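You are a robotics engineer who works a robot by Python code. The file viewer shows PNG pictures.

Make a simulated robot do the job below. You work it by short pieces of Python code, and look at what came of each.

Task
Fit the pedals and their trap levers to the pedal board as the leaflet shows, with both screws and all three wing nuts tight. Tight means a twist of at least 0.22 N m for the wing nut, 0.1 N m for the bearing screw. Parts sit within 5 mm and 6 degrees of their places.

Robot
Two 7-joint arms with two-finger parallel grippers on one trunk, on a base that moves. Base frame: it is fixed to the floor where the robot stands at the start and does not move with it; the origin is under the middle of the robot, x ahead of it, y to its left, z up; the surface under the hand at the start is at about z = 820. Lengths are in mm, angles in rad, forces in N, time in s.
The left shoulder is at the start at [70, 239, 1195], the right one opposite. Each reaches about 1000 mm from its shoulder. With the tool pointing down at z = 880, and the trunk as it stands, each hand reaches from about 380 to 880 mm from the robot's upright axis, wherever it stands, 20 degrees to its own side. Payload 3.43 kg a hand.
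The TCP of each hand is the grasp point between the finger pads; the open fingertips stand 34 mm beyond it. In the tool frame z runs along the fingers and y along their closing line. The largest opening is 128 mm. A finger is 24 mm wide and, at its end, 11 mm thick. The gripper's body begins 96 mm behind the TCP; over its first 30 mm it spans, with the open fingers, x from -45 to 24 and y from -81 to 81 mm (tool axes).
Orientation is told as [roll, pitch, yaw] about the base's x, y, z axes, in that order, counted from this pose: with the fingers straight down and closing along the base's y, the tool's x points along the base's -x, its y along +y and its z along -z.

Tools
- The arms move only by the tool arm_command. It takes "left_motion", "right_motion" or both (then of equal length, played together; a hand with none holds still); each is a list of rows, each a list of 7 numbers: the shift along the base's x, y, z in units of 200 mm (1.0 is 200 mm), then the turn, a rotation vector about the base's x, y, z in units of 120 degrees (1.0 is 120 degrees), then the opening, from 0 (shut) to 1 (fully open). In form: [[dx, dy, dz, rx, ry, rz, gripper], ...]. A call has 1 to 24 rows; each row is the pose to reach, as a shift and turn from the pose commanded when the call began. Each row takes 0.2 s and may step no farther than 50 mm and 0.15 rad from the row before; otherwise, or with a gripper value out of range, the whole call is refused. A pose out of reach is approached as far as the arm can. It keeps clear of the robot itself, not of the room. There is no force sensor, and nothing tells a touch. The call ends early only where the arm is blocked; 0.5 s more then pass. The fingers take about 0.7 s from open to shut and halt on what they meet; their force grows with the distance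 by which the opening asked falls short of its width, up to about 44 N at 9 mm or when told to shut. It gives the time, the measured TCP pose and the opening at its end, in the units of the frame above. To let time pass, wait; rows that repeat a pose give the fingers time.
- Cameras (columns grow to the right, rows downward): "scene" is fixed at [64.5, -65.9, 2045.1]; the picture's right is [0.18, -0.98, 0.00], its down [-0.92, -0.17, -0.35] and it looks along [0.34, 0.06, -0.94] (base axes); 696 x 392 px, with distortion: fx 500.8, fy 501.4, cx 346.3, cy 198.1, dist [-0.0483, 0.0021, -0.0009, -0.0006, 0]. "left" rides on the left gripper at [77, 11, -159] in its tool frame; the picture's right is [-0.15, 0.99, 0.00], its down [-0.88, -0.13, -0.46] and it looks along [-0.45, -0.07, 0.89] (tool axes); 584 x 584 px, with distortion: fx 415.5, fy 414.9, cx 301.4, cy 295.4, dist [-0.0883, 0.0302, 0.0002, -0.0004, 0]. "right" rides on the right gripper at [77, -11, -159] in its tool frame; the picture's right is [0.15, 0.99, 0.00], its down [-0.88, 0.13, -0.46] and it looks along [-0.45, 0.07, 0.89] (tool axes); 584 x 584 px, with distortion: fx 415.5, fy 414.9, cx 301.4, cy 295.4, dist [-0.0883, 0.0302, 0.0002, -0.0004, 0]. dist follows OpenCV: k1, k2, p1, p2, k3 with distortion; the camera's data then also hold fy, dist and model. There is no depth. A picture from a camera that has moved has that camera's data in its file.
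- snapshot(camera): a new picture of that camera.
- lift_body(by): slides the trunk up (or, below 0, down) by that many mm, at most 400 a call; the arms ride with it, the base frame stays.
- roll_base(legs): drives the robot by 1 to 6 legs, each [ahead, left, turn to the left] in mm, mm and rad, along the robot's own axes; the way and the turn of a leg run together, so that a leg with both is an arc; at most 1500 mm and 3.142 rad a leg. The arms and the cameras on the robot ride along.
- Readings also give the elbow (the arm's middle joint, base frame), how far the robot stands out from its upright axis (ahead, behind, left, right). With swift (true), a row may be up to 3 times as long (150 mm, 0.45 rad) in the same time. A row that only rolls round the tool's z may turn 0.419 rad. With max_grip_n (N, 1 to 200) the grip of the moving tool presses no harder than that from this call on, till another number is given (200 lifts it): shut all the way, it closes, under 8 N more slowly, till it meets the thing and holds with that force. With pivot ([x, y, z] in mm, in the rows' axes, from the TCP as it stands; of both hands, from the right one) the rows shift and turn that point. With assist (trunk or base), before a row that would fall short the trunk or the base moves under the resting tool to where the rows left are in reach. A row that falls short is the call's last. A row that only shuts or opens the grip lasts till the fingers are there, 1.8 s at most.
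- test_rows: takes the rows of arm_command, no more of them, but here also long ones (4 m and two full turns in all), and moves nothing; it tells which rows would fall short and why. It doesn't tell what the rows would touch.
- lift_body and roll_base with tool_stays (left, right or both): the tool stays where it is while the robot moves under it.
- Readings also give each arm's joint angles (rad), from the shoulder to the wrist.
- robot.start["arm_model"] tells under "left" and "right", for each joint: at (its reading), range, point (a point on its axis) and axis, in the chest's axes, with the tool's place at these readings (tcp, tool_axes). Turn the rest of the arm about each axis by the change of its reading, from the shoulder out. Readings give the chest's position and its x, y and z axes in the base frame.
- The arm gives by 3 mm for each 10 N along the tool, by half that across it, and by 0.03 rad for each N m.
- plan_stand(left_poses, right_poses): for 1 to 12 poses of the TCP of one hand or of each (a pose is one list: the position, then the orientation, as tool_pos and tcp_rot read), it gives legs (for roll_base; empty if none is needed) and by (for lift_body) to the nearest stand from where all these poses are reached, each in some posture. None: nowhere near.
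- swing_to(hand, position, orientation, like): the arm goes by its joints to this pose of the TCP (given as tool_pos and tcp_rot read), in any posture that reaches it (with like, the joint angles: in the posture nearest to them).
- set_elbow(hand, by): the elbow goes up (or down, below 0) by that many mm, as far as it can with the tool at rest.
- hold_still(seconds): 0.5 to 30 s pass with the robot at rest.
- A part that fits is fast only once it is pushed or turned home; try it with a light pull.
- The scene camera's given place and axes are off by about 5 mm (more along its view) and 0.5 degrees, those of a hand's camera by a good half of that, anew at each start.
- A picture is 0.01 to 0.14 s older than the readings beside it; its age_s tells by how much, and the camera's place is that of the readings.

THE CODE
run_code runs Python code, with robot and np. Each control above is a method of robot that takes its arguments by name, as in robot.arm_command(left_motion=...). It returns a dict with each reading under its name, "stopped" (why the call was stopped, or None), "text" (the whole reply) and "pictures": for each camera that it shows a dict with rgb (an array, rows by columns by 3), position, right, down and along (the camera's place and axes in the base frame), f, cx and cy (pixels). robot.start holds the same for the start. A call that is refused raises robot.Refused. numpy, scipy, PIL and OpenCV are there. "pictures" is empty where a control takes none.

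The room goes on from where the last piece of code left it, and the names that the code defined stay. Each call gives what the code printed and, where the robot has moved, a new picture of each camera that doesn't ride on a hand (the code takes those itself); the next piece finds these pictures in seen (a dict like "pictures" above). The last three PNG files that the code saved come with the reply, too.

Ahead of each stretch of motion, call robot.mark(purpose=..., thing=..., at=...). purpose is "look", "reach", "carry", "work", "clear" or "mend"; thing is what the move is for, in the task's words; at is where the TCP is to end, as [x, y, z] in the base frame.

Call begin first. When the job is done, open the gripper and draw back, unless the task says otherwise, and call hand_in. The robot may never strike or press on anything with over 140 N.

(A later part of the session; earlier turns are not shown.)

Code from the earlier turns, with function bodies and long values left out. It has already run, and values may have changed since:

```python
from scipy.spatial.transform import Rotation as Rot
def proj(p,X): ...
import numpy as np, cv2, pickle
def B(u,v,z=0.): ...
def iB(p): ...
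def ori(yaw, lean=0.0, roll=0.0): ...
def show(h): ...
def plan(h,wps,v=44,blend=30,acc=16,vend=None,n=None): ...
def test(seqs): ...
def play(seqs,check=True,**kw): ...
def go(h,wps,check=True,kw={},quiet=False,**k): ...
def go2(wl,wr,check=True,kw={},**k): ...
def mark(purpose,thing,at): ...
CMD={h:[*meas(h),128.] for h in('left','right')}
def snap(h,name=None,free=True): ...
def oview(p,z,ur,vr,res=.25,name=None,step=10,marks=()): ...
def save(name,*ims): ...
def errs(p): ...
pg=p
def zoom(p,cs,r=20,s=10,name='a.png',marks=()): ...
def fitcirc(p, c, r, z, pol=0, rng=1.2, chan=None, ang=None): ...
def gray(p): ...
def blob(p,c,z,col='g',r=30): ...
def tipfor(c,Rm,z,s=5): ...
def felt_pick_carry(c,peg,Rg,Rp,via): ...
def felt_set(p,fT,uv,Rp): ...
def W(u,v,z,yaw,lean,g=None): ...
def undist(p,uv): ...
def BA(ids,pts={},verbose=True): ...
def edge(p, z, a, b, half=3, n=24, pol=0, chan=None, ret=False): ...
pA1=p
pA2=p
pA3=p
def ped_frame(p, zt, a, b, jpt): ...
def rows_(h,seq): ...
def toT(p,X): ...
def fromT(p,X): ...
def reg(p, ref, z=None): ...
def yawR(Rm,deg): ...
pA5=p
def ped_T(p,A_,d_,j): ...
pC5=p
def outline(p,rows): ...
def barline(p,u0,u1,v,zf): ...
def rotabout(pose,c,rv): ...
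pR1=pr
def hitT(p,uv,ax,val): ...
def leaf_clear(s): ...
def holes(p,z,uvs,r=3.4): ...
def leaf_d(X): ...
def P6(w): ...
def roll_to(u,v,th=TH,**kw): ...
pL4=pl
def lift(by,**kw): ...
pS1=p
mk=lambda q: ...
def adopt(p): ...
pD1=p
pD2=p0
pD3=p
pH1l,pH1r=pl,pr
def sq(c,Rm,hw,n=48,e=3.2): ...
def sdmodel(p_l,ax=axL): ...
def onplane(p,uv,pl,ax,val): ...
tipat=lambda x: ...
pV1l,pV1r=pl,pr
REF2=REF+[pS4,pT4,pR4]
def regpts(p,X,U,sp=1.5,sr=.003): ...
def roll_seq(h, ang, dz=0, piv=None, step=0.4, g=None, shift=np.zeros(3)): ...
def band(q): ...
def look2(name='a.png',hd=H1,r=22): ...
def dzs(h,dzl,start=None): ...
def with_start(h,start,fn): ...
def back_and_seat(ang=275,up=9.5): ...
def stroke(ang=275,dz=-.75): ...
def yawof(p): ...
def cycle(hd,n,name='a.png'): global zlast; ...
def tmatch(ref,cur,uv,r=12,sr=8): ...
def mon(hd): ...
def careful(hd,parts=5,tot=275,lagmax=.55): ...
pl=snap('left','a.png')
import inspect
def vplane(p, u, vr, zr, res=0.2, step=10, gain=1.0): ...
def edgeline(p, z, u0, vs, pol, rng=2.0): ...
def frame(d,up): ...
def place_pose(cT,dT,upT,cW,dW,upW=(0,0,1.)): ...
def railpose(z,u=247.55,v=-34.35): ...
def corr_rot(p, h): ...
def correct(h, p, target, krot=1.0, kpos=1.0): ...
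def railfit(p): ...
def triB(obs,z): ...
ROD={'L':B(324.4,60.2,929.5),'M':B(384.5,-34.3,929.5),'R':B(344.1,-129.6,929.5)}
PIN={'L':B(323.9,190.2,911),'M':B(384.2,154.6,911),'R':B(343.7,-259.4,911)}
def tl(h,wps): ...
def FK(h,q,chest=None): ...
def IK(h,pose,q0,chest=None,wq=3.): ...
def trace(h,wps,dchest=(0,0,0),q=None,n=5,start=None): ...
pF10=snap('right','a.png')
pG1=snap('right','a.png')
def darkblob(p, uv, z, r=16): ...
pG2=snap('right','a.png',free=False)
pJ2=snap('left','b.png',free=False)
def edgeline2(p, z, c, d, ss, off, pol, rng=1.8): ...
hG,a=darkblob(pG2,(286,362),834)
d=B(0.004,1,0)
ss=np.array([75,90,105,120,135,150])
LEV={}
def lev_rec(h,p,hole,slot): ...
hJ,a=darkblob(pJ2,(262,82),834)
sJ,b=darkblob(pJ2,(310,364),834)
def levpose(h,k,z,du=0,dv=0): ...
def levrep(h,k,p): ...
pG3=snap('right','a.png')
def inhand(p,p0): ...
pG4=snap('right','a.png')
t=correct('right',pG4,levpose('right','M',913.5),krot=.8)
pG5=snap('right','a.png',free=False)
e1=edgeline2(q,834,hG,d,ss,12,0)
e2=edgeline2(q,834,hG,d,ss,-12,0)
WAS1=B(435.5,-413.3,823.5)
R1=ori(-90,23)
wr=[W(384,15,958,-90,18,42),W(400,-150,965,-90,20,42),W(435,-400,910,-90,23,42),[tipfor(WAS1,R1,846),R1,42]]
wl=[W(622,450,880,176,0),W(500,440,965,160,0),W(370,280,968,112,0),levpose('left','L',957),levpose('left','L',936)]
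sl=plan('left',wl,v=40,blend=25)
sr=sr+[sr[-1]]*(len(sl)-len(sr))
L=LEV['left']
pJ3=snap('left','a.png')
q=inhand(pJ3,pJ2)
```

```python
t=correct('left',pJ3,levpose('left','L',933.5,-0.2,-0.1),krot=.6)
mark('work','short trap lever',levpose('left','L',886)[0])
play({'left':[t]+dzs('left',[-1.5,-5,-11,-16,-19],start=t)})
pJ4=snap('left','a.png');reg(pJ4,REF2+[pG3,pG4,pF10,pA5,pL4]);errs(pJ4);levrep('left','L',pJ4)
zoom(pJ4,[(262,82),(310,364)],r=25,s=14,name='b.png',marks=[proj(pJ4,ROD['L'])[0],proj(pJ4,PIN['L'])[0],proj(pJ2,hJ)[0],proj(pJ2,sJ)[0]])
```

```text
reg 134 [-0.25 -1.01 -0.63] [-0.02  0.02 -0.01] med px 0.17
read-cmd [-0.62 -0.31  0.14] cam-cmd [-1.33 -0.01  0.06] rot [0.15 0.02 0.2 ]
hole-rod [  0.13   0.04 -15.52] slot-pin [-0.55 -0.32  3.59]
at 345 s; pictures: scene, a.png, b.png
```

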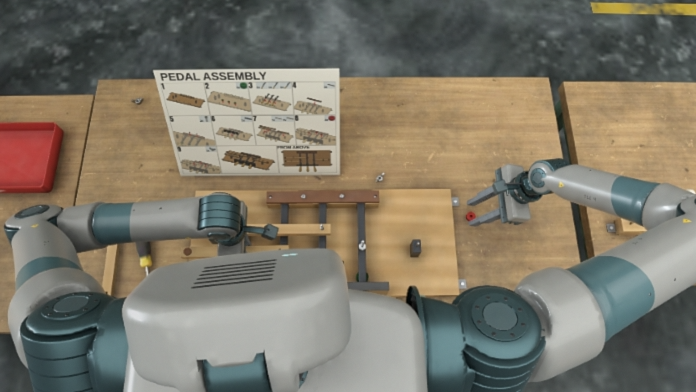

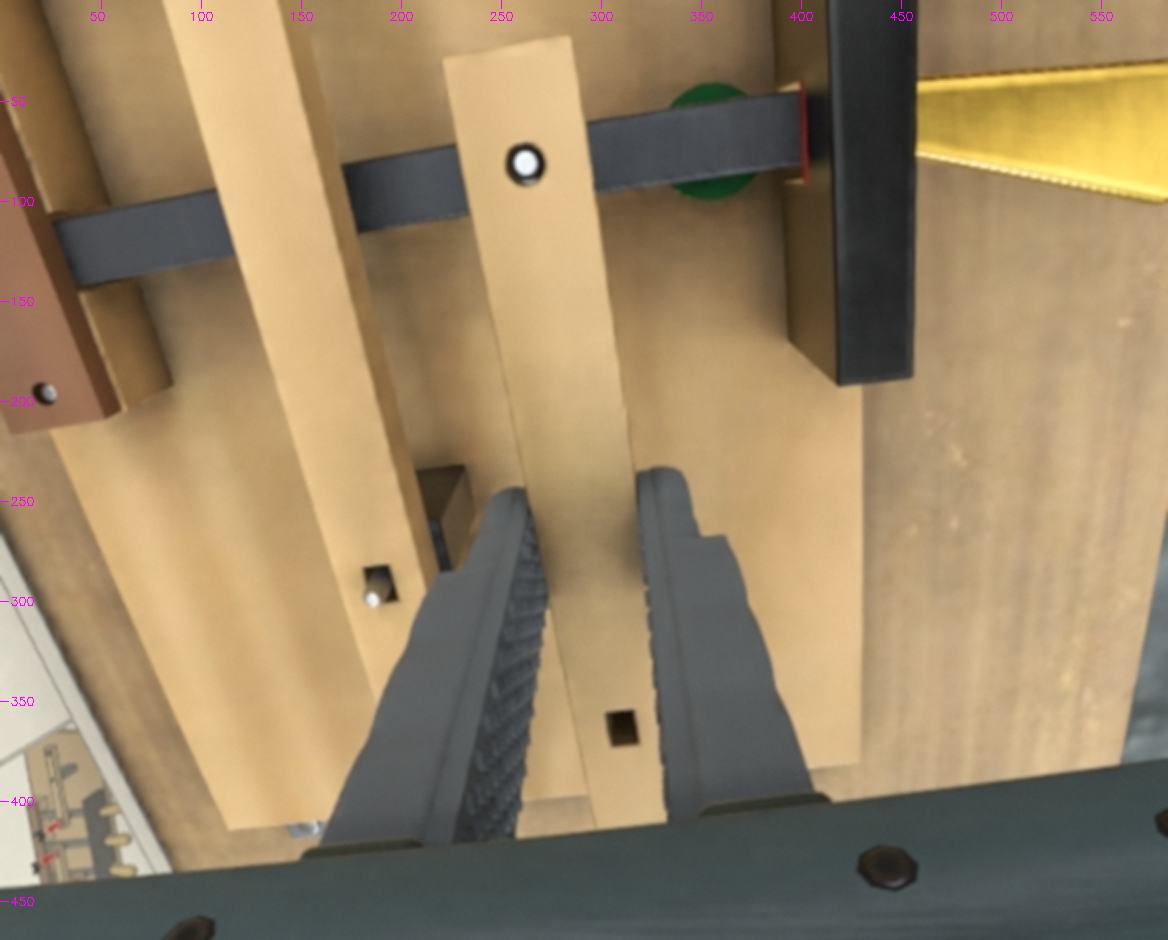

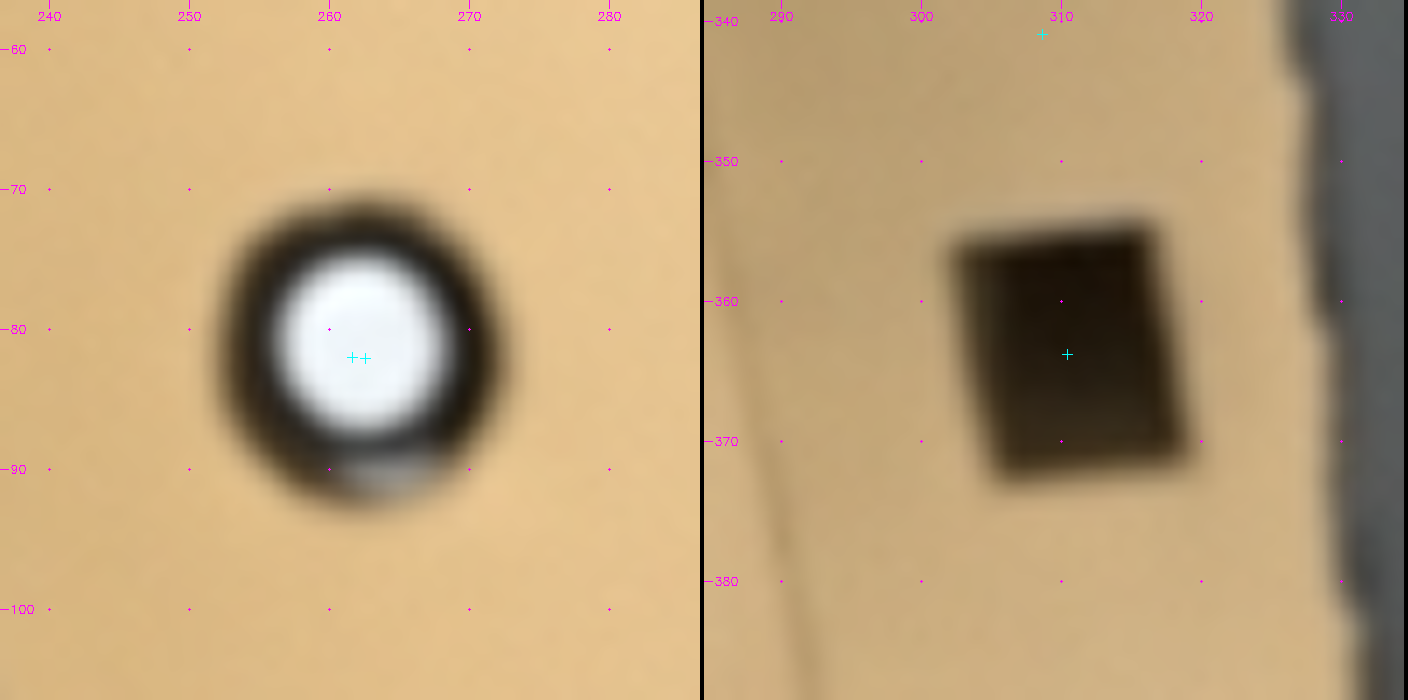

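```python
play({'left':dzs('left',[-3,-9,-17,-24,-29,-30.5])})
pJ5=snap('left','a.png',free=False);reg(pJ5,REF2+[pG3,pG4,pF10,pA5,pL4,pJ4]);errs(pJ5);levrep('left','L',pJ5)
for ln in(18,8):
    wl=[W(324,140,940,90,0,42),W(335,330,945,50,ln/2),W(321,490,880,0,ln),W(321,490,822,0,ln),W(321,490,900,0,ln),W(400,300,965,35,ln),W(390,50,965,70,ln),W(344,-180,960,90,ln),W(344,-180,892,90,ln)]
    print(tl('left',wl));trace('left',wl)
```

```text
reg 162 [ 0.08 -0.71 -0.96] [-0.02  0.02  0.  ] med px 0.15
read-cmd [-0.36 -0.64  2.77] cam-cmd [-0.34 -0.39  0.81] rot [-0.14 -0.2   0.01]
hole-rod [ -0.    -0.37 -44.16] slot-pin [ -0.25  -0.73 -25.7 ]
every row is in reach
   [324. 140. 940.] q [ 0.67  0.69 -1.4   2.4  -2.36  1.75 -0.  ] err 0.0 elb [ 301.  475. 1172.]
   [335. 330. 945.] q [ 0.75  1.27 -1.41  2.27 -2.02  1.2  -1.24] err 0.0 elb [ 190.  627. 1333.]
   [321. 490. 880.] q [ 0.76  1.31 -1.5   1.85 -1.81  1.21 -2.57] err 0.0 elb [ 178.  633. 1343.]
   [321. 490. 822.] q [ 0.7   1.22 -1.53  1.71 -1.84  1.12 -2.59] err 0.0 elb [ 193.  619. 1310.]
   [321. 490. 900.] q [ 0.78  1.34 -1.49  1.89 -1.8   1.24 -2.56] err 0.0 elb [ 172.  637. 1354.]
   [400. 300. 965.] q [ 0.9   1.1  -1.38  2.03 -1.7   1.36 -1.65] err 0.0 elb [ 256.  595. 1312.]
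   [390.  50. 965.] q [ 0.81  0.64 -1.35  2.19 -2.06  1.41 -0.49] err 0.0 elb [ 347.  458. 1200.]
   [ 344. -180.  960.] q [ 0.71  0.07 -1.42  2.   -2.41  1.62  0.12] err 0.0 elb [ 363.  227. 1121.]
   [ 344. -180.  892.] q [ 0.65  0.1  -1.47  1.87 -2.49  1.47  0.05] err 0.0 elb [ 340.  238. 1102.]
every row is in reach
   [324. 140. 940.] q [ 0.67  0.69 -1.4   2.4  -2.36  1.75 -0.  ] err 0.0 elb [ 301.  475. 1172.]
   [335. 330. 945.] q [ 0.76  1.25 -1.45  2.33 -2.15  1.26 -1.13] err 0.0 elb [ 195.  624. 1328.]
   [321. 490. 880.] q [ 0.75  1.4  -1.56  1.96 -1.98  1.02 -2.46] err 0.0 elb [ 151.  643. 1366.]
   [321. 490. 822.] q [ 0.69  1.3  -1.59  1.83 -2.02  0.93 -2.46] err 0.0 elb [ 170.  632. 1331.]
   [321. 490. 900.] q [ 0.77  1.43 -1.54  2.01 -1.96  1.05 -2.46] err 0.0 elb [ 144.  646. 1377.]
   [400. 300. 965.] q [ 0.9   1.11 -1.41  2.17 -1.92  1.36 -1.47] err 0.0 elb [ 253.  598. 1313.]
   [390.  50. 965.] q [ 0.83  0.54 -1.37  2.2  -2.15  1.63 -0.37] err 0.0 elb [ 367.  419. 1189.]
   [ 344. -180.  960.] q [ 0.74 -0.03 -1.43  1.9  -2.37  1.79  0.15] err 0.0 elb [ 370.  181. 1131.]
   [ 344. -180.  892.] q [ 0.68 -0.01 -1.5   1.78 -2.45  1.65  0.08] err 0.0 elb [ 350.  192. 1112.]
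at 346 s; pictures: scene, a.png
```

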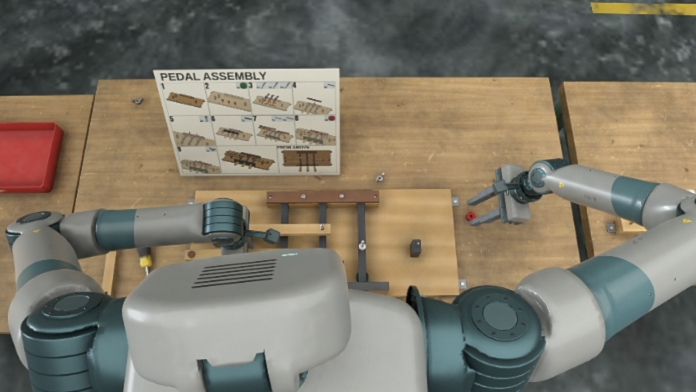

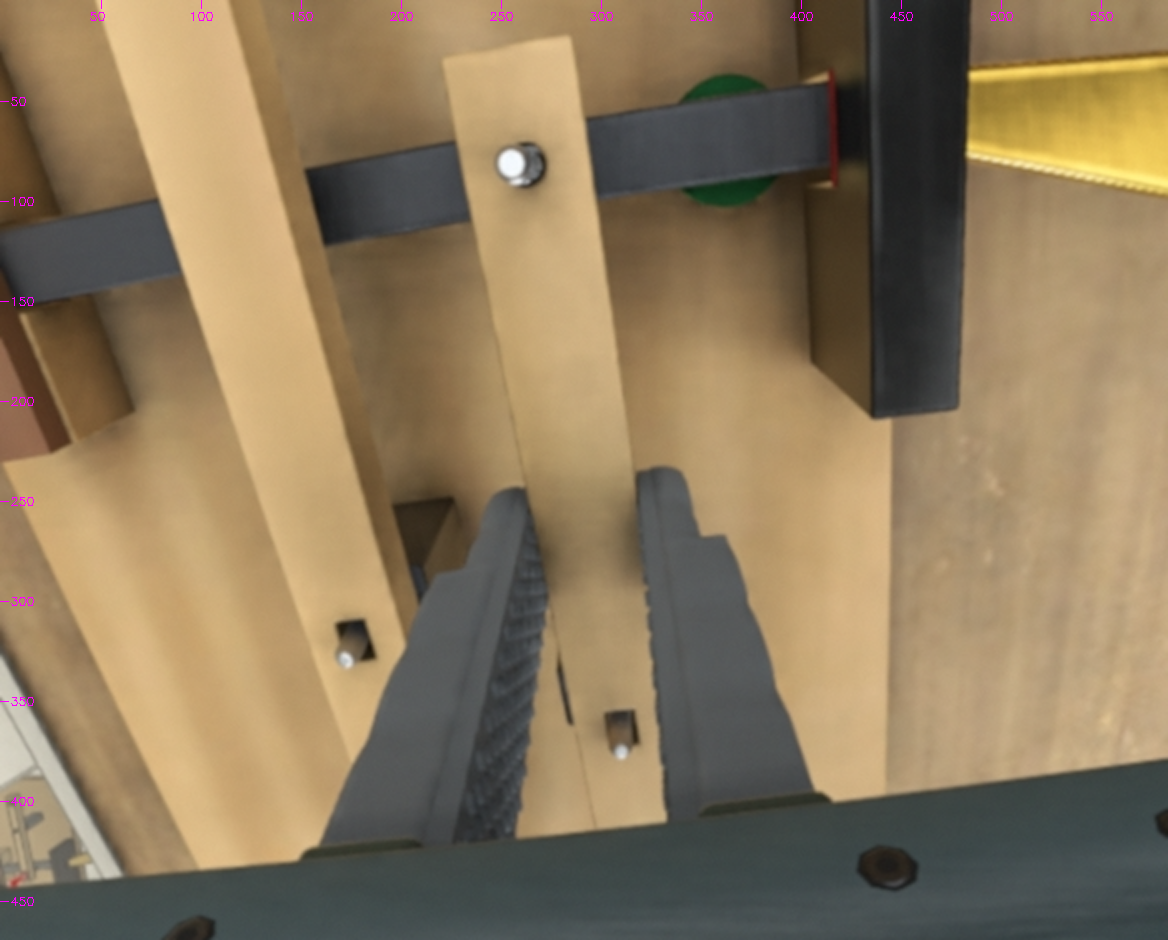

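```python
mark('clear','short trap lever',W(324,140,940,90,0)[0])
play({'left':[[CMD['left'][0]+[0,0,1.5],CMD['left'][1],40]]})
mark('reach','short trap lever',W(323,490.5,822,0.5,18)[0])
go('left',[W(324,142,945,90,0,42),W(335,340,945,48,9,44),W(323,485,900,2,18,44),W(323,490.5,866,0.5,18,44)],blend=22)
pN1=snap('left','a.png');reg(pN1,REF2+[pD1,pD2,pD3,pl]);errs(pN1)
```

```text
left tcp [237.9 543.6 897.9] tipB [324.51 489.49 865.59] err [ 1.74 -0.58 -0.44] [-0.19  0.13  0.09] w 42.9 q [ 0.78  1.29 -1.54  1.82 -1.81  1.19 -2.56] elb [64.5, 656.6, 1339.0] t 351.2
reg 93 [ 0.36 -0.53  0.67] [0.04 0.28 0.04] med px 0.62
read-cmd [ 1.6  -0.9  -0.44] cam-cmd [ 0.85  1.85 -1.11] rot [-0.09  0.46  0.16]
at 351 s; pictures: scene, a.png
```

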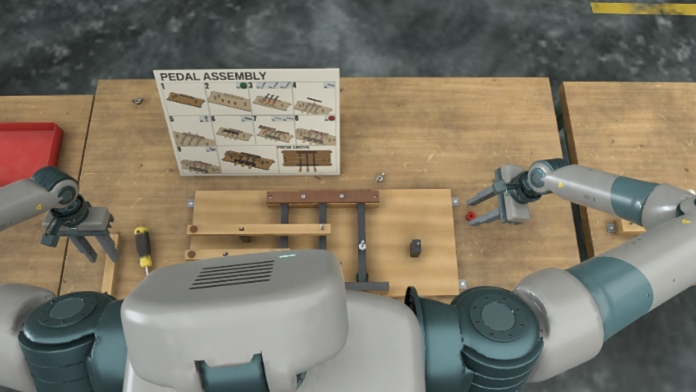

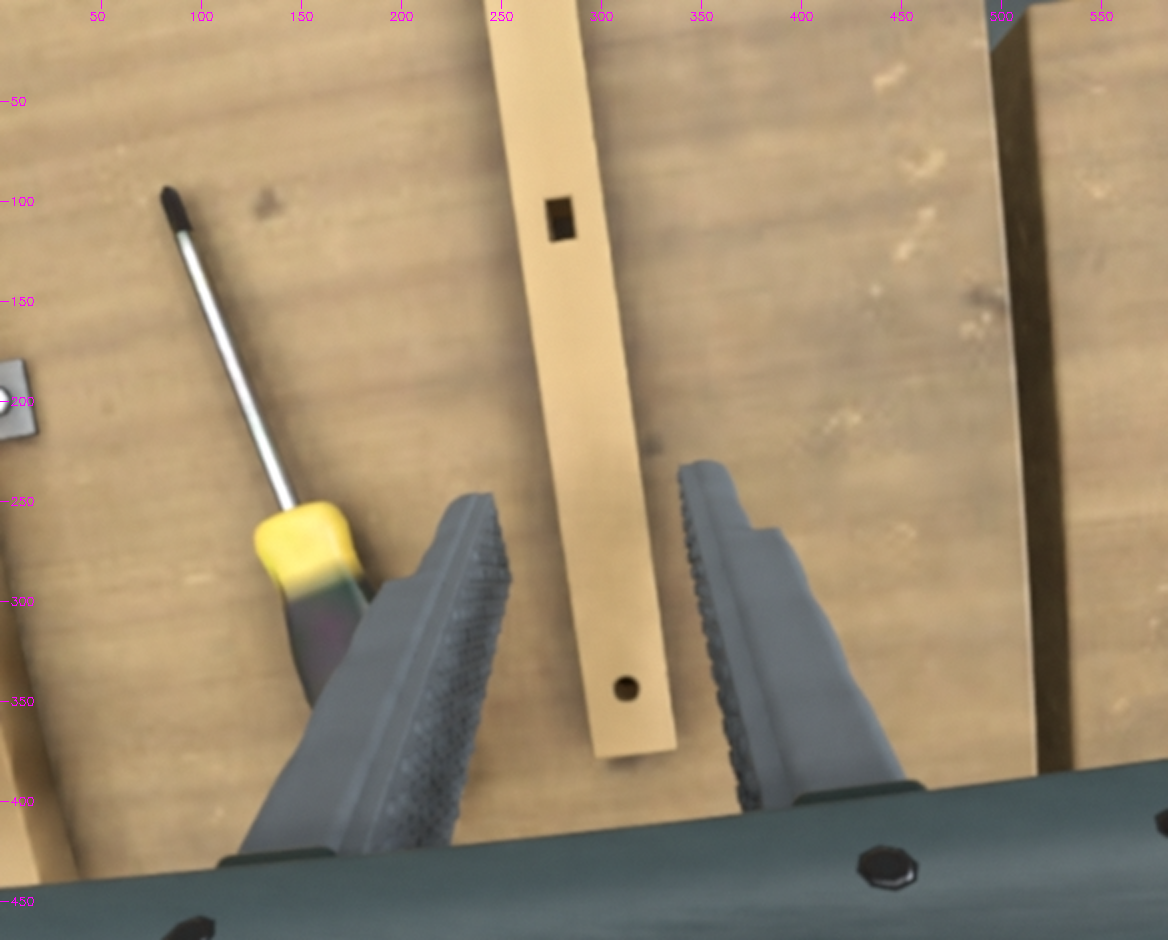

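```python
hN,a=darkblob(pN1,(312,344),834);sN,b=darkblob(pN1,(280,109),834);print(iB(hN),a,iB(sN),b,np.linalg.norm(hN-sN),np.degrees(np.arctan2(*iB(hN-sN)[[1,0]])))
pW1=snap('right','a.png');reg(pW1,REF2+[pA1,pA2,pA3,pG1]);errs(pW1)
red=lambda im:im[...,0]-im[...,1]*1.2
c=blob(pW1,WAS1,823.5,'r');print(iB(c))
ch=fitcirc(pW1,c,3.5,823.5,pol=0,rng=1.2);print(iB(ch[0]),ch[1:])
co=fitcirc(pW1,c,12,823.5,pol=0,rng=1.5,chan=red);print(iB(co[0]),co[1:])
save('b.png',oview(pW1,823.5,(415,455),(-433,-393),res=.05,step=5))
```

```text
[373.61 491.28 834.  ] 44.5212 [243.39 490.1  834.  ] 80.946 130.23247099919143 0.5212737236539999
reg 174 [ 0.03  0.01 -0.22] [ 0.01 -0.01  0.  ] med px 0.28
read-cmd [0.75 0.13 1.9 ] cam-cmd [-0.71 -0.39  2.28] rot [ 0.06 -0.21  0.1 ]
[ 435.62 -413.44  823.5 ]
[ 435.69 -413.46  823.5 ] (np.float64(3.627137372327801), 0.04484098518478014)
[ 435.74 -413.48  823.5 ] (np.float64(11.93427546145941), 0.08670809924029887)
at 351 s; pictures: a.png, b.png
```

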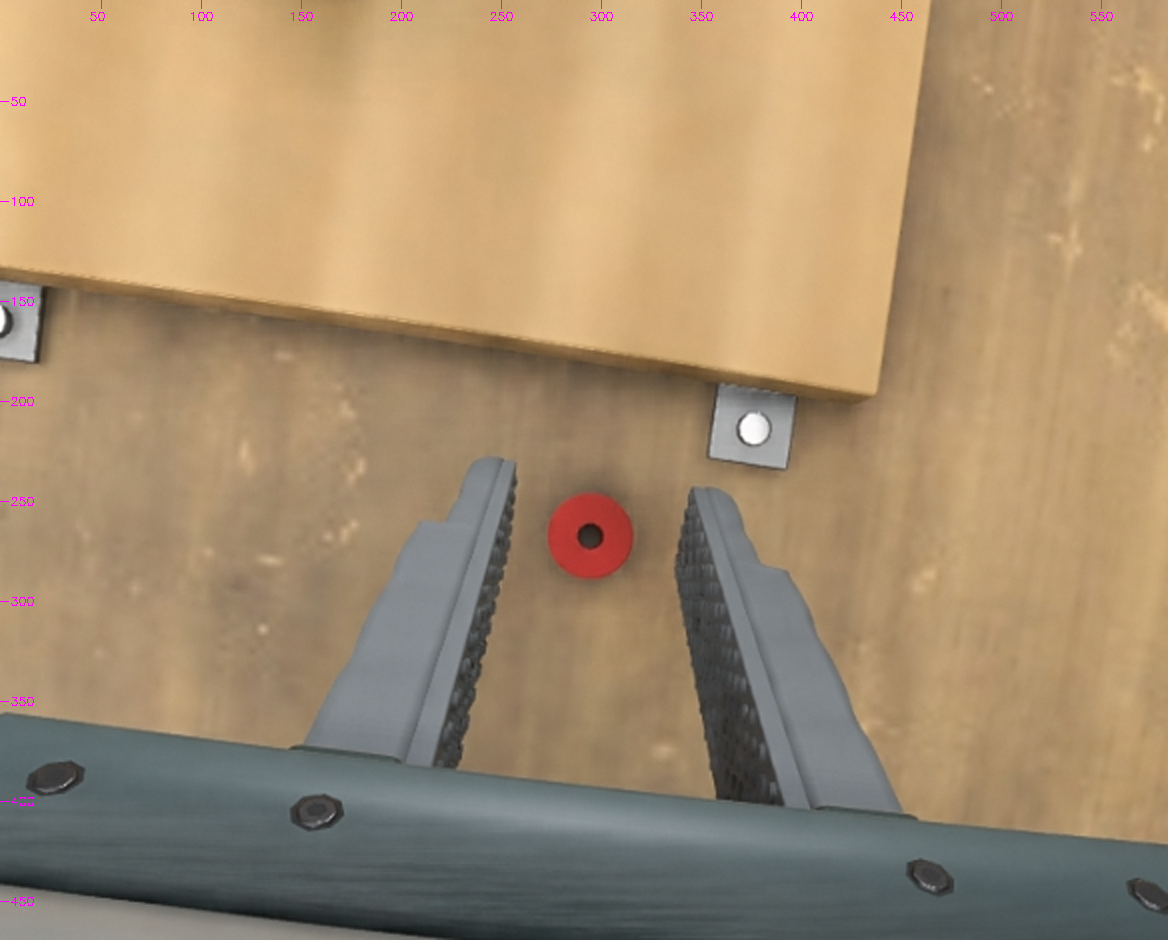

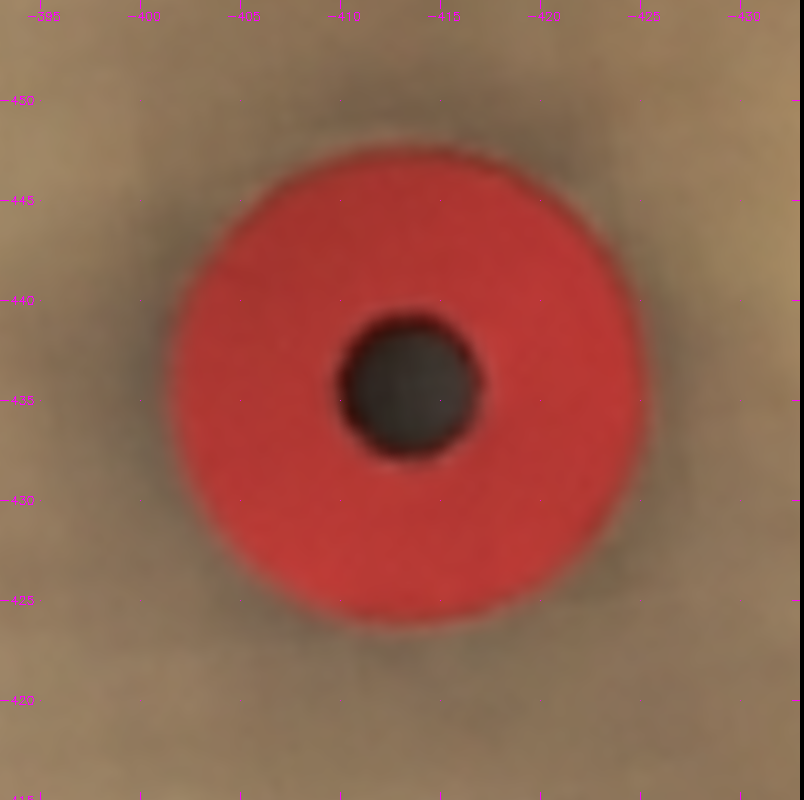

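```python
print(iB(fromT(pg,[0,0,34])),iB(pg['tR'][:,2]))
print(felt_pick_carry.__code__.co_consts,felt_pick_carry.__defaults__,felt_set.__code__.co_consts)
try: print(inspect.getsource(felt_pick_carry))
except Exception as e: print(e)
save('a.png',cv2.resize(pH1r['rgb'][0:260,230:480],None,fx=3.5,fy=3.5,interpolation=cv2.INTER_CUBIC),cv2.resize(pV1r['rgb'][150:410,334:584],None,fx=3.5,fy=3.5,interpolation=cv2.INTER_CUBIC))
```

```text
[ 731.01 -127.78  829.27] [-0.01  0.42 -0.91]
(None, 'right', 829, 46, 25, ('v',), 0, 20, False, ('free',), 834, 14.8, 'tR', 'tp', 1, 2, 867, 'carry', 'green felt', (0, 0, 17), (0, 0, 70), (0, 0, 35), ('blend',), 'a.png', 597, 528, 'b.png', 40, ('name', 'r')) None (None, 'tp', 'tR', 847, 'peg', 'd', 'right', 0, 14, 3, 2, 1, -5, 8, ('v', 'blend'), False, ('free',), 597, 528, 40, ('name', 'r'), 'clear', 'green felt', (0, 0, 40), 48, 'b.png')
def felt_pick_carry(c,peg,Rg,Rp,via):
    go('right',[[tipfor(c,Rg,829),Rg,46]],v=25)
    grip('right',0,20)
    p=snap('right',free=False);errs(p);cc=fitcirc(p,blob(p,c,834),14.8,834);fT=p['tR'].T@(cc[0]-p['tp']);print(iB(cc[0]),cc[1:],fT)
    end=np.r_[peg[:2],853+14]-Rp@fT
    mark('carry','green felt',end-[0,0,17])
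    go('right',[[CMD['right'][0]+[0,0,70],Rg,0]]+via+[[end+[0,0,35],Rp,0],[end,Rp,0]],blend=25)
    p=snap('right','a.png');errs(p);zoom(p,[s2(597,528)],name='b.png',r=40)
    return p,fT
at 351 s; pictures: a.png
```

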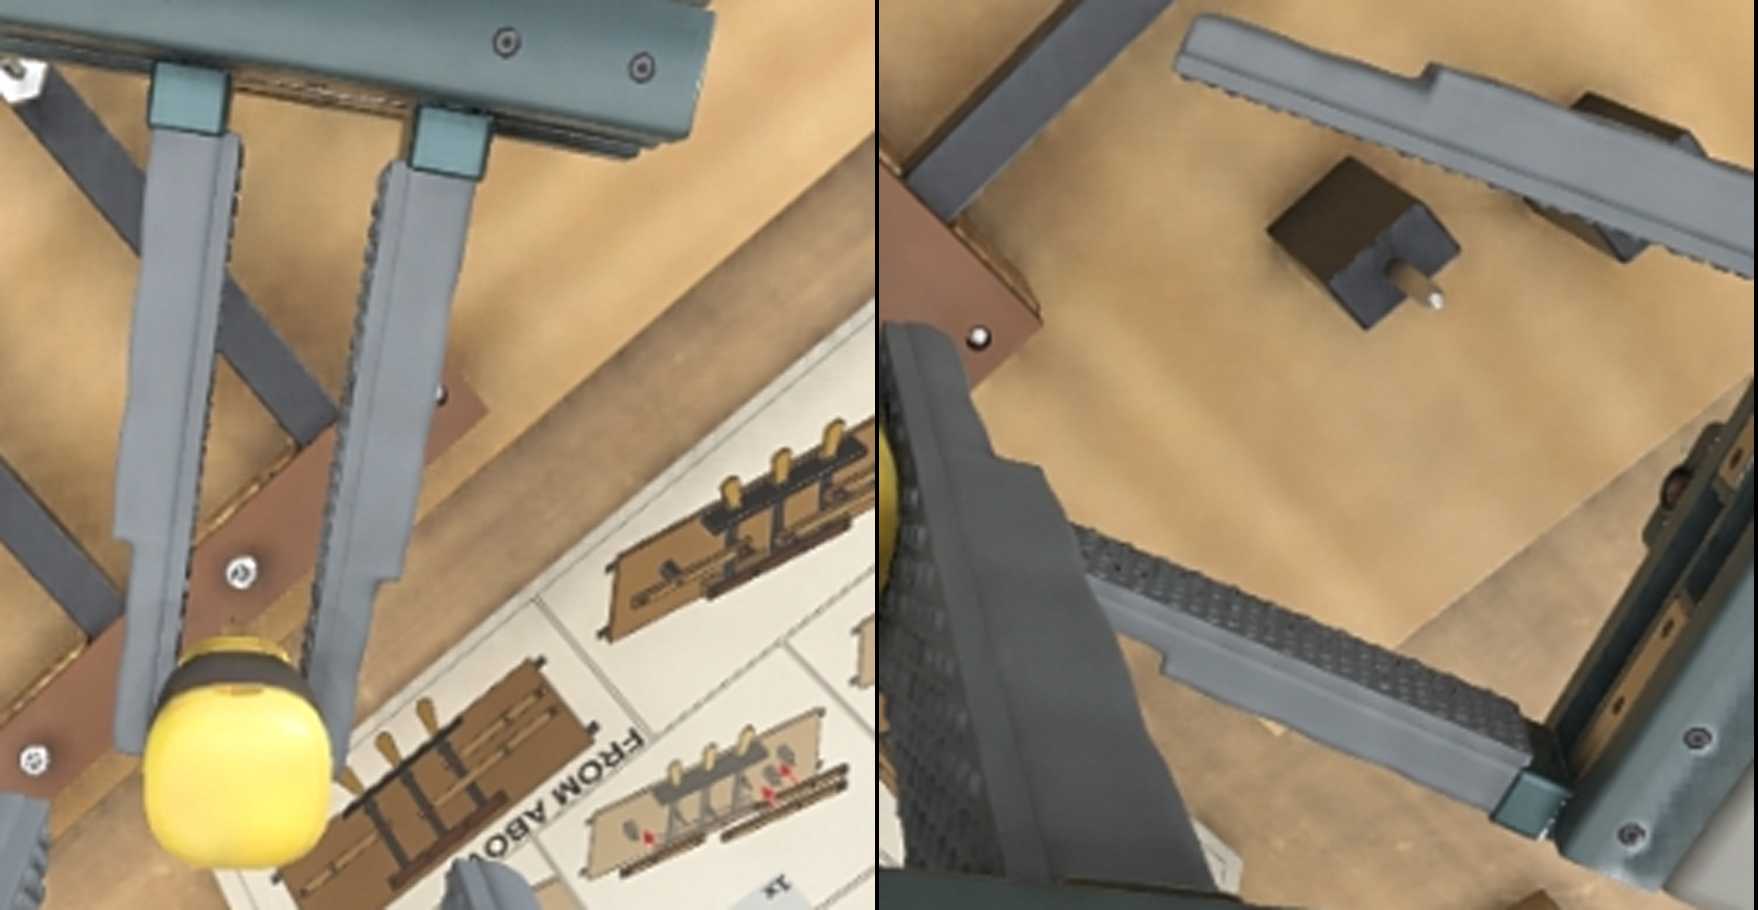

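```python
adopt(pN1);adopt(pW1)
WAS1=B(435.7,-413.5,823.5)
go2([W(327.4,490.9,822.0,0.4,18,40)],[[tipfor(WAS1,R1,821.6,7),R1,36]],v=24)
play({'left':[[CMD['left'][0],CMD['left'][1],0]],'right':[[CMD['right'][0],CMD['right'][1],19]]})
show('left');show('right')
pN2=snap('left','a.png',free=False);reg(pN2,[pN1]);errs(pN2)
pW2=snap('right','b.png',free=False);reg(pW2,REF2+[pW1]);errs(pW2)
print(iB(fromT(pN2,[0,0,34])),iB(fromT(pW2,[0,0,34])))
```

```text
left tcp [238.4 545.9 856.9] tipB [325.4  491.65 824.6 ] err [-2.01  0.52  2.56] [-0.2   0.18  0.25] w 40.2 q [ 0.73  1.23 -1.55  1.71 -1.83  1.13 -2.59] elb [79.6, 647.5, 1310.0] t 352.3
right tcp [ 508.3 -331.4  856.2] tipB [ 437.68 -407.05  824.92] err [ 1.95 -0.24  3.3 ] [ 0.09  0.02 -0.45] w 36.5 q [ 1.03  1.16 -1.94  1.64 -1.36  0.56 -1.35] elb [359.6, -570.3, 1329.0] t 352.3
left tcp [238.7 545.4 856.8] tipB [325.76 491.18 824.45] err [-1.71  0.02  2.46] [-0.04 -0.08  0.16] w 22.9 q [ 0.73  1.23 -1.55  1.72 -1.83  1.12 -2.58] elb [79.6, 647.5, 1310.0] t 352.9
right tcp [ 508.5 -331.8  856.2] tipB [ 437.73 -407.54  824.9 ] err [ 2.15 -0.64  3.3 ] [-0.01 -0.06 -0.01] w 23.0 q [ 1.04  1.16 -1.94  1.63 -1.35  0.57 -1.36] elb [357.4, -574.8, 1325.6] t 352.9
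reg 38 [ 0.53 -0.33  0.58] [0.02 0.04 0.08] med px 0.24
read-cmd [-1.68  0.34  2.46] cam-cmd [-2.4   1.08 -0.48] rot [0.04 0.02 0.22]
reg 139 [-0.5   0.83  0.05] [ 0.1  -0.01  0.06] med px 0.15
read-cmd [ 2.   -1.03  3.3 ] cam-cmd [-0.01 -0.55  1.23] rot [0.1  0.01 0.07]
[325.88 491.26 823.57] [ 436.17 -406.41  823.94]
at 353 s; pictures: scene, a.png, b.png
```

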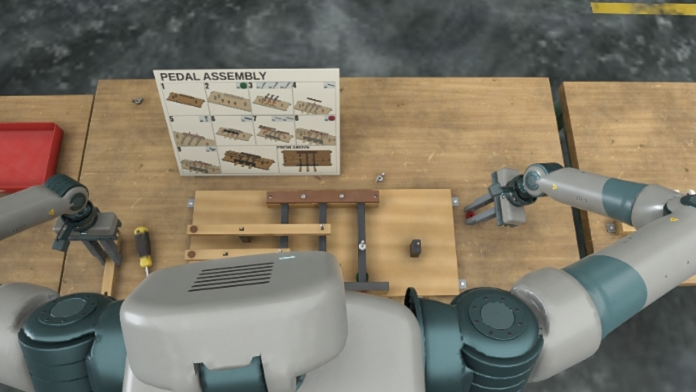

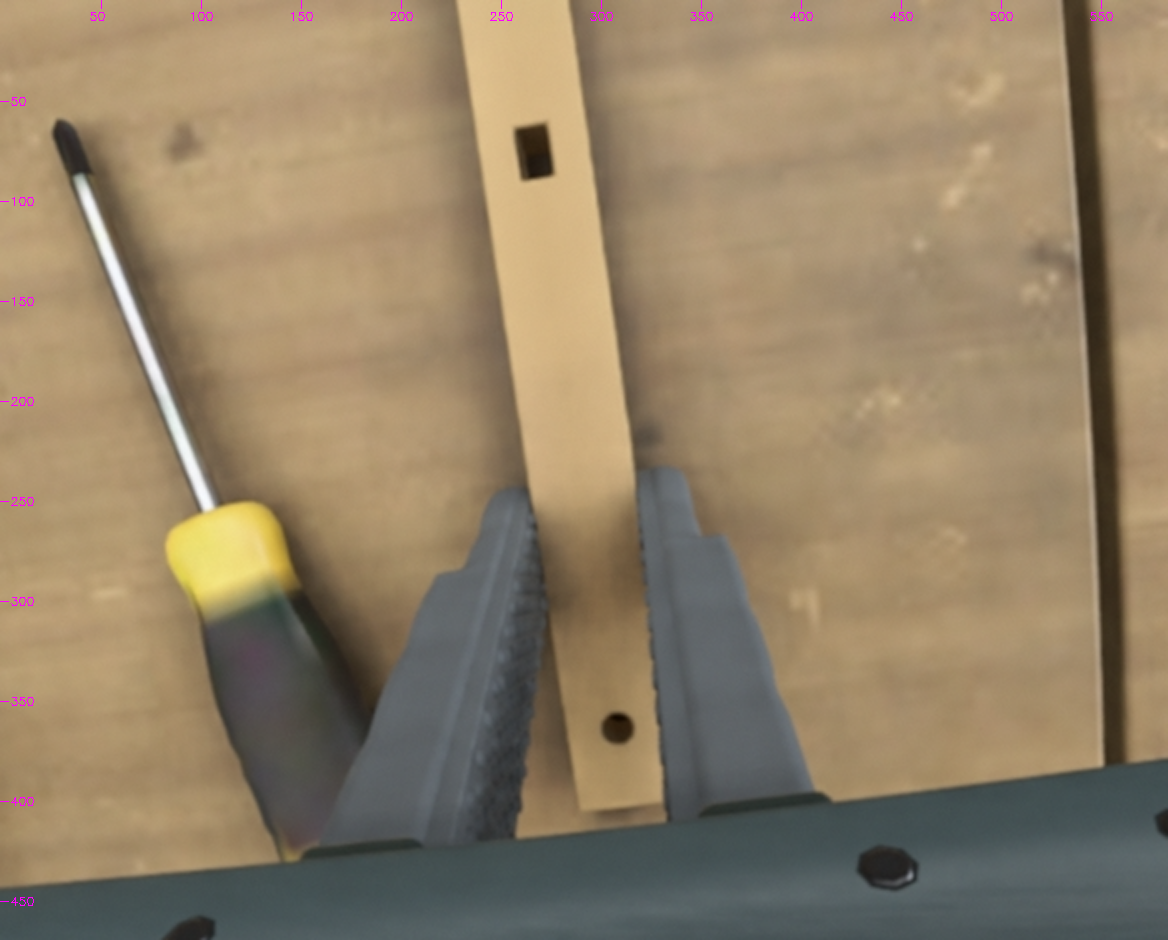

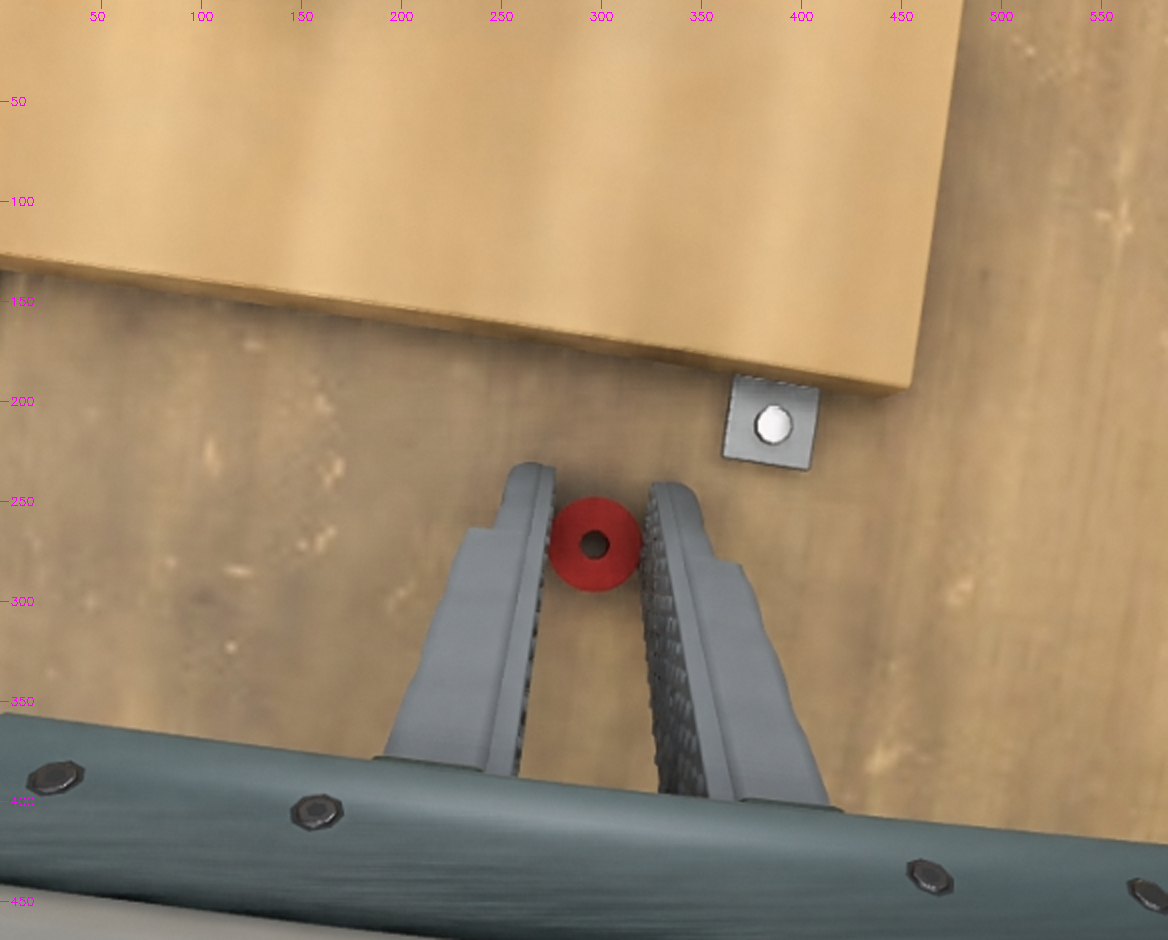

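```python
hN,a=darkblob(pN2,(308,364),834);sN,b=darkblob(pN2,(267,76),834);print(iB(hN),a,iB(sN),b);lev_rec('left',pN2,hN,sN)
adopt(pN2)
wl=[W(330,488,885,2,18),W(380,400,965,22,18),W(400,100,972,62,18),levpose('left','R',962,15,60),levpose('left','R',956),levpose('left','R',936)]
sl=plan('left',wl,v=42,blend=22);print(len(sl),test({'left':sl}),leaf_clear(sl))
L=LEV['left'];print(np.array([np.r_[iB(x[0]+x[1]@(L['c']-20*L['d'])),iB(x[0]+x[1]@(L['c']+225*L['d']))] for x in sl]).round(0))
```

```text
[373.5  491.43 834.  ] 48.275999999999996 [243.21 490.1  834.  ] 82.7928
[-47.63  -0.34  26.47] [0.95 0.   0.31] 130.30036897504561
21 every row is in reach 179.03584449525158
[[ 395.  491.  831.  150.  488.  831.]
 [ 397.  490.  862.  152.  483.  862.]
 [ 408.  476.  895.  165.  448.  895.]
 [ 423.  455.  921.  184.  400.  921.]
 [ 437.  434.  947.  206.  353.  946.]
 [ 443.  402.  958.  222.  297.  958.]
 [ 442.  367.  959.  232.  240.  959.]
 [ 441.  330.  960.  244.  185.  960.]
 [ 440.  294.  961.  258.  130.  961.]
 [ 438.  257.  962.  273.   77.  962.]
 [ 436.  220.  963.  289.   24.  963.]
 [ 434.  183.  964.  306.  -26.  964.]
 [ 427.  145.  964.  319.  -75.  964.]
 [ 414.  107.  964.  326. -122.  964.]
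 [ 400.   69.  963.  334. -167.  963.]
 [ 387.   30.  963.  342. -210.  963.]
 [ 373.   -9.  962.  350. -253.  962.]
 [ 360.  -48.  962.  356. -293.  962.]
 [ 350.  -87.  958.  349. -332.  958.]
 [ 344. -110.  947.  343. -355.  947.]
 [ 344. -110.  936.  343. -355.  936.]]
at 353 s; pictures: scene
```

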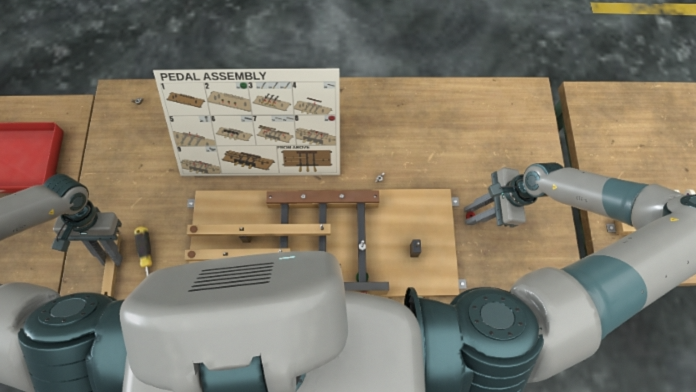

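```python
mark('carry','short trap lever',levpose('left','R',886)[0])
play({'left':sl})
pN3=snap('left','a.png');reg(pN3,REF2+[pW1,pG1,pF10,pC5,pR1,pS1]);errs(pN3);levrep('left','R',pN3)
zoom(pN3,[(308,364),(267,76)],r=25,s=14,name='b.png',marks=[proj(pN3,ROD['R'])[0],proj(pN3,PIN['R'])[0],proj(pN2,hN)[0],proj(pN2,sN)[0]])
```

```text
reg 294 [ 0.33 -0.36  0.12] [ 0.02 -0.07 -0.05] med px 0.19
read-cmd [ 0.2  -1.38 -1.61] cam-cmd [ 0.38 -1.61 -2.24] rot [-0.03 -0.09  0.07]
hole-rod [ 0.54 -1.37  5.32] slot-pin [ 0.69 -1.87 23.89]
at 358 s; pictures: scene, a.png, b.png
```

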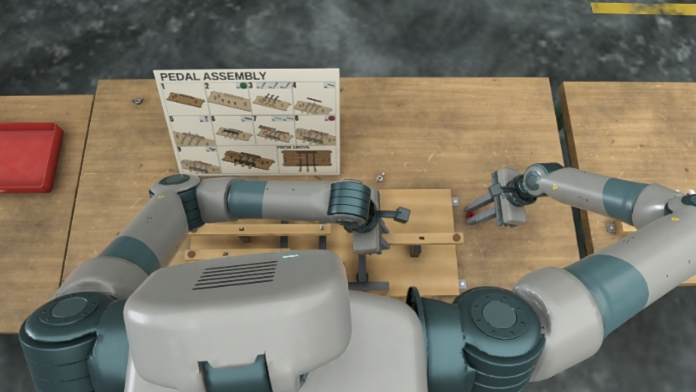

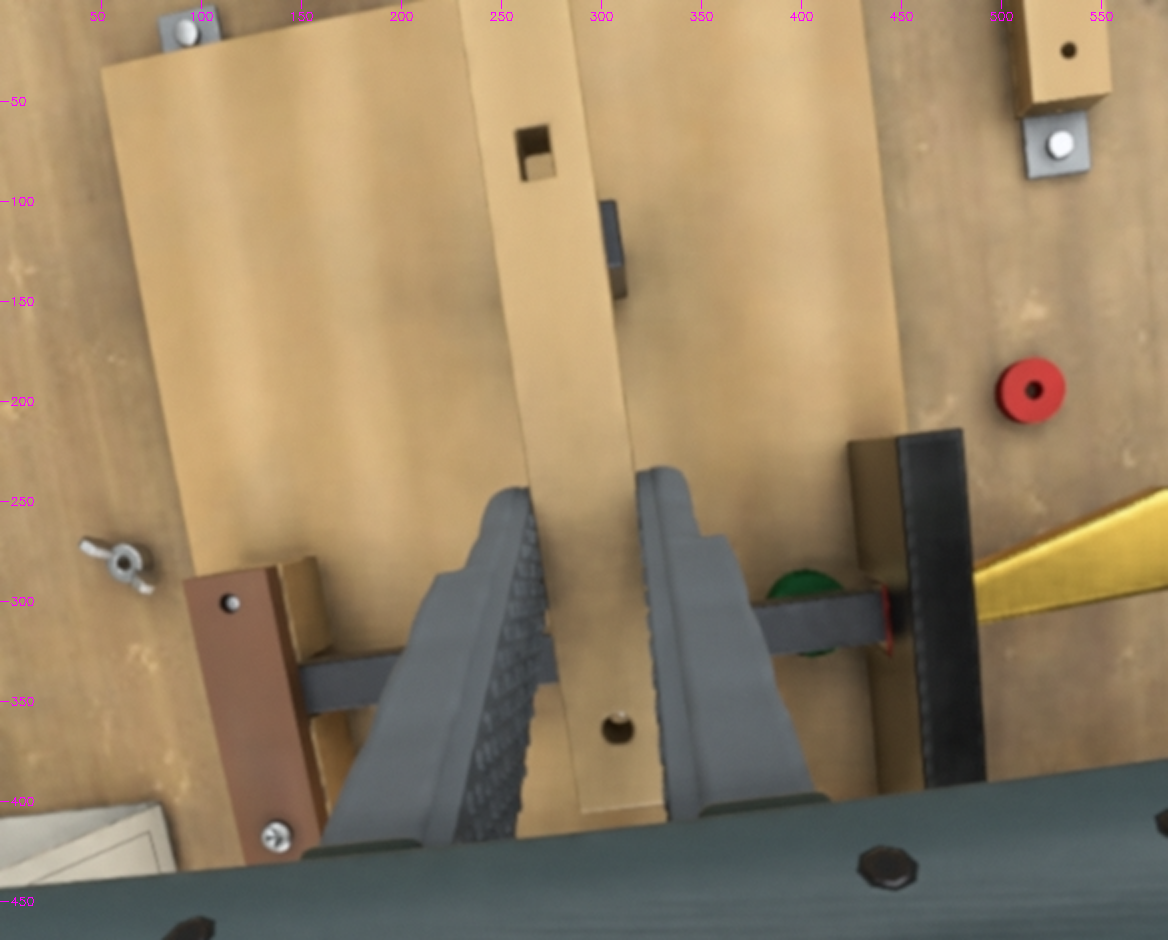

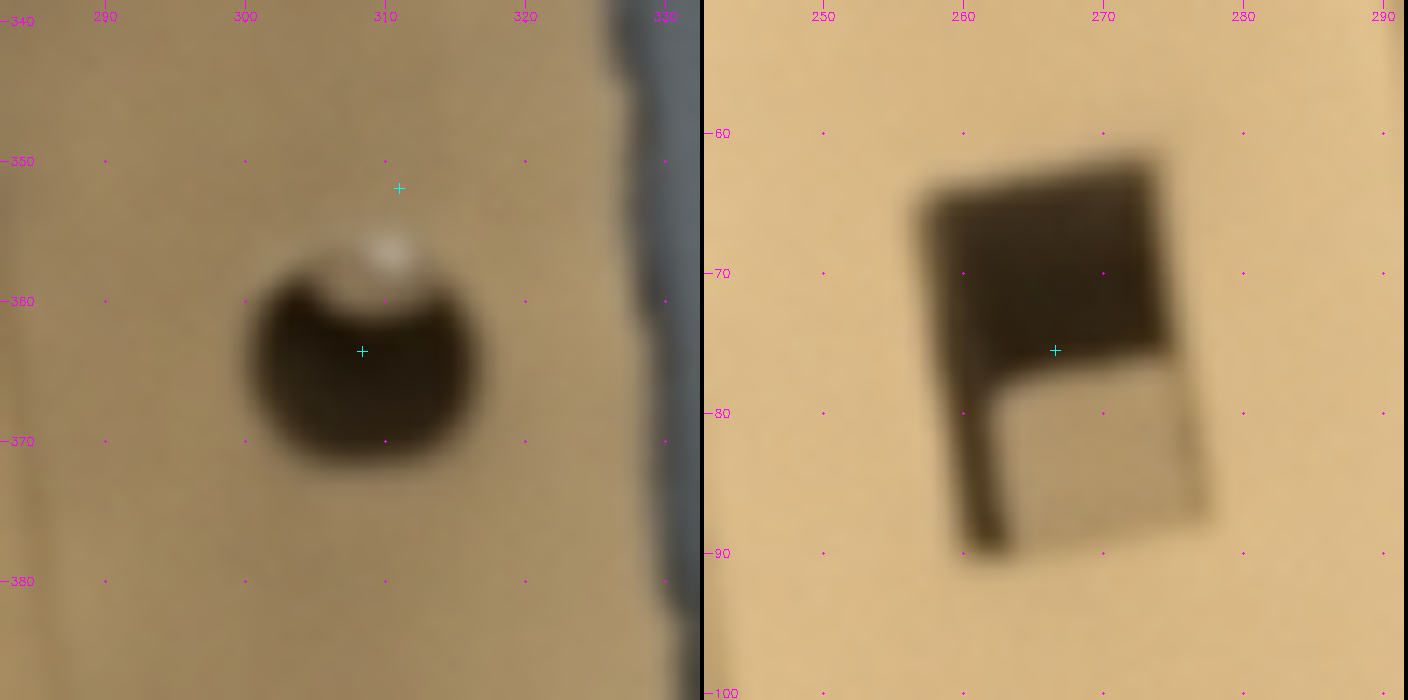

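```python
t=correct('left',pN3,levpose('left','R',933.5,0,-0.4),krot=.6)
mark('work','short trap lever',levpose('left','R',886)[0])
play({'left':[t]+dzs('left',[-1.5,-5,-11,-16,-19],start=t)})
pN4=snap('left','a.png');reg(pN4,REF2+[pW1,pG1,pF10,pC5,pR1,pS1]);errs(pN4);levrep('left','R',pN4)
zoom(pN4,[(308,364),(267,76)],r=25,s=14,name='b.png',marks=[proj(pN4,ROD['R'])[0],proj(pN4,PIN['R'])[0],proj(pN2,hN)[0],proj(pN2,sN)[0]])
```

```text
reg 200 [ 0.11 -0.31  0.53] [-0.   -0.08  0.09] med px 0.18
read-cmd [ 0.1   1.29 -0.18] cam-cmd [-1.04  1.39 -1.03] rot [-0.06 -0.13  0.06]
hole-rod [ -0.49   0.5  -15.02] slot-pin [-0.44  0.    3.58]
at 360 s; pictures: scene, a.png, b.png
```

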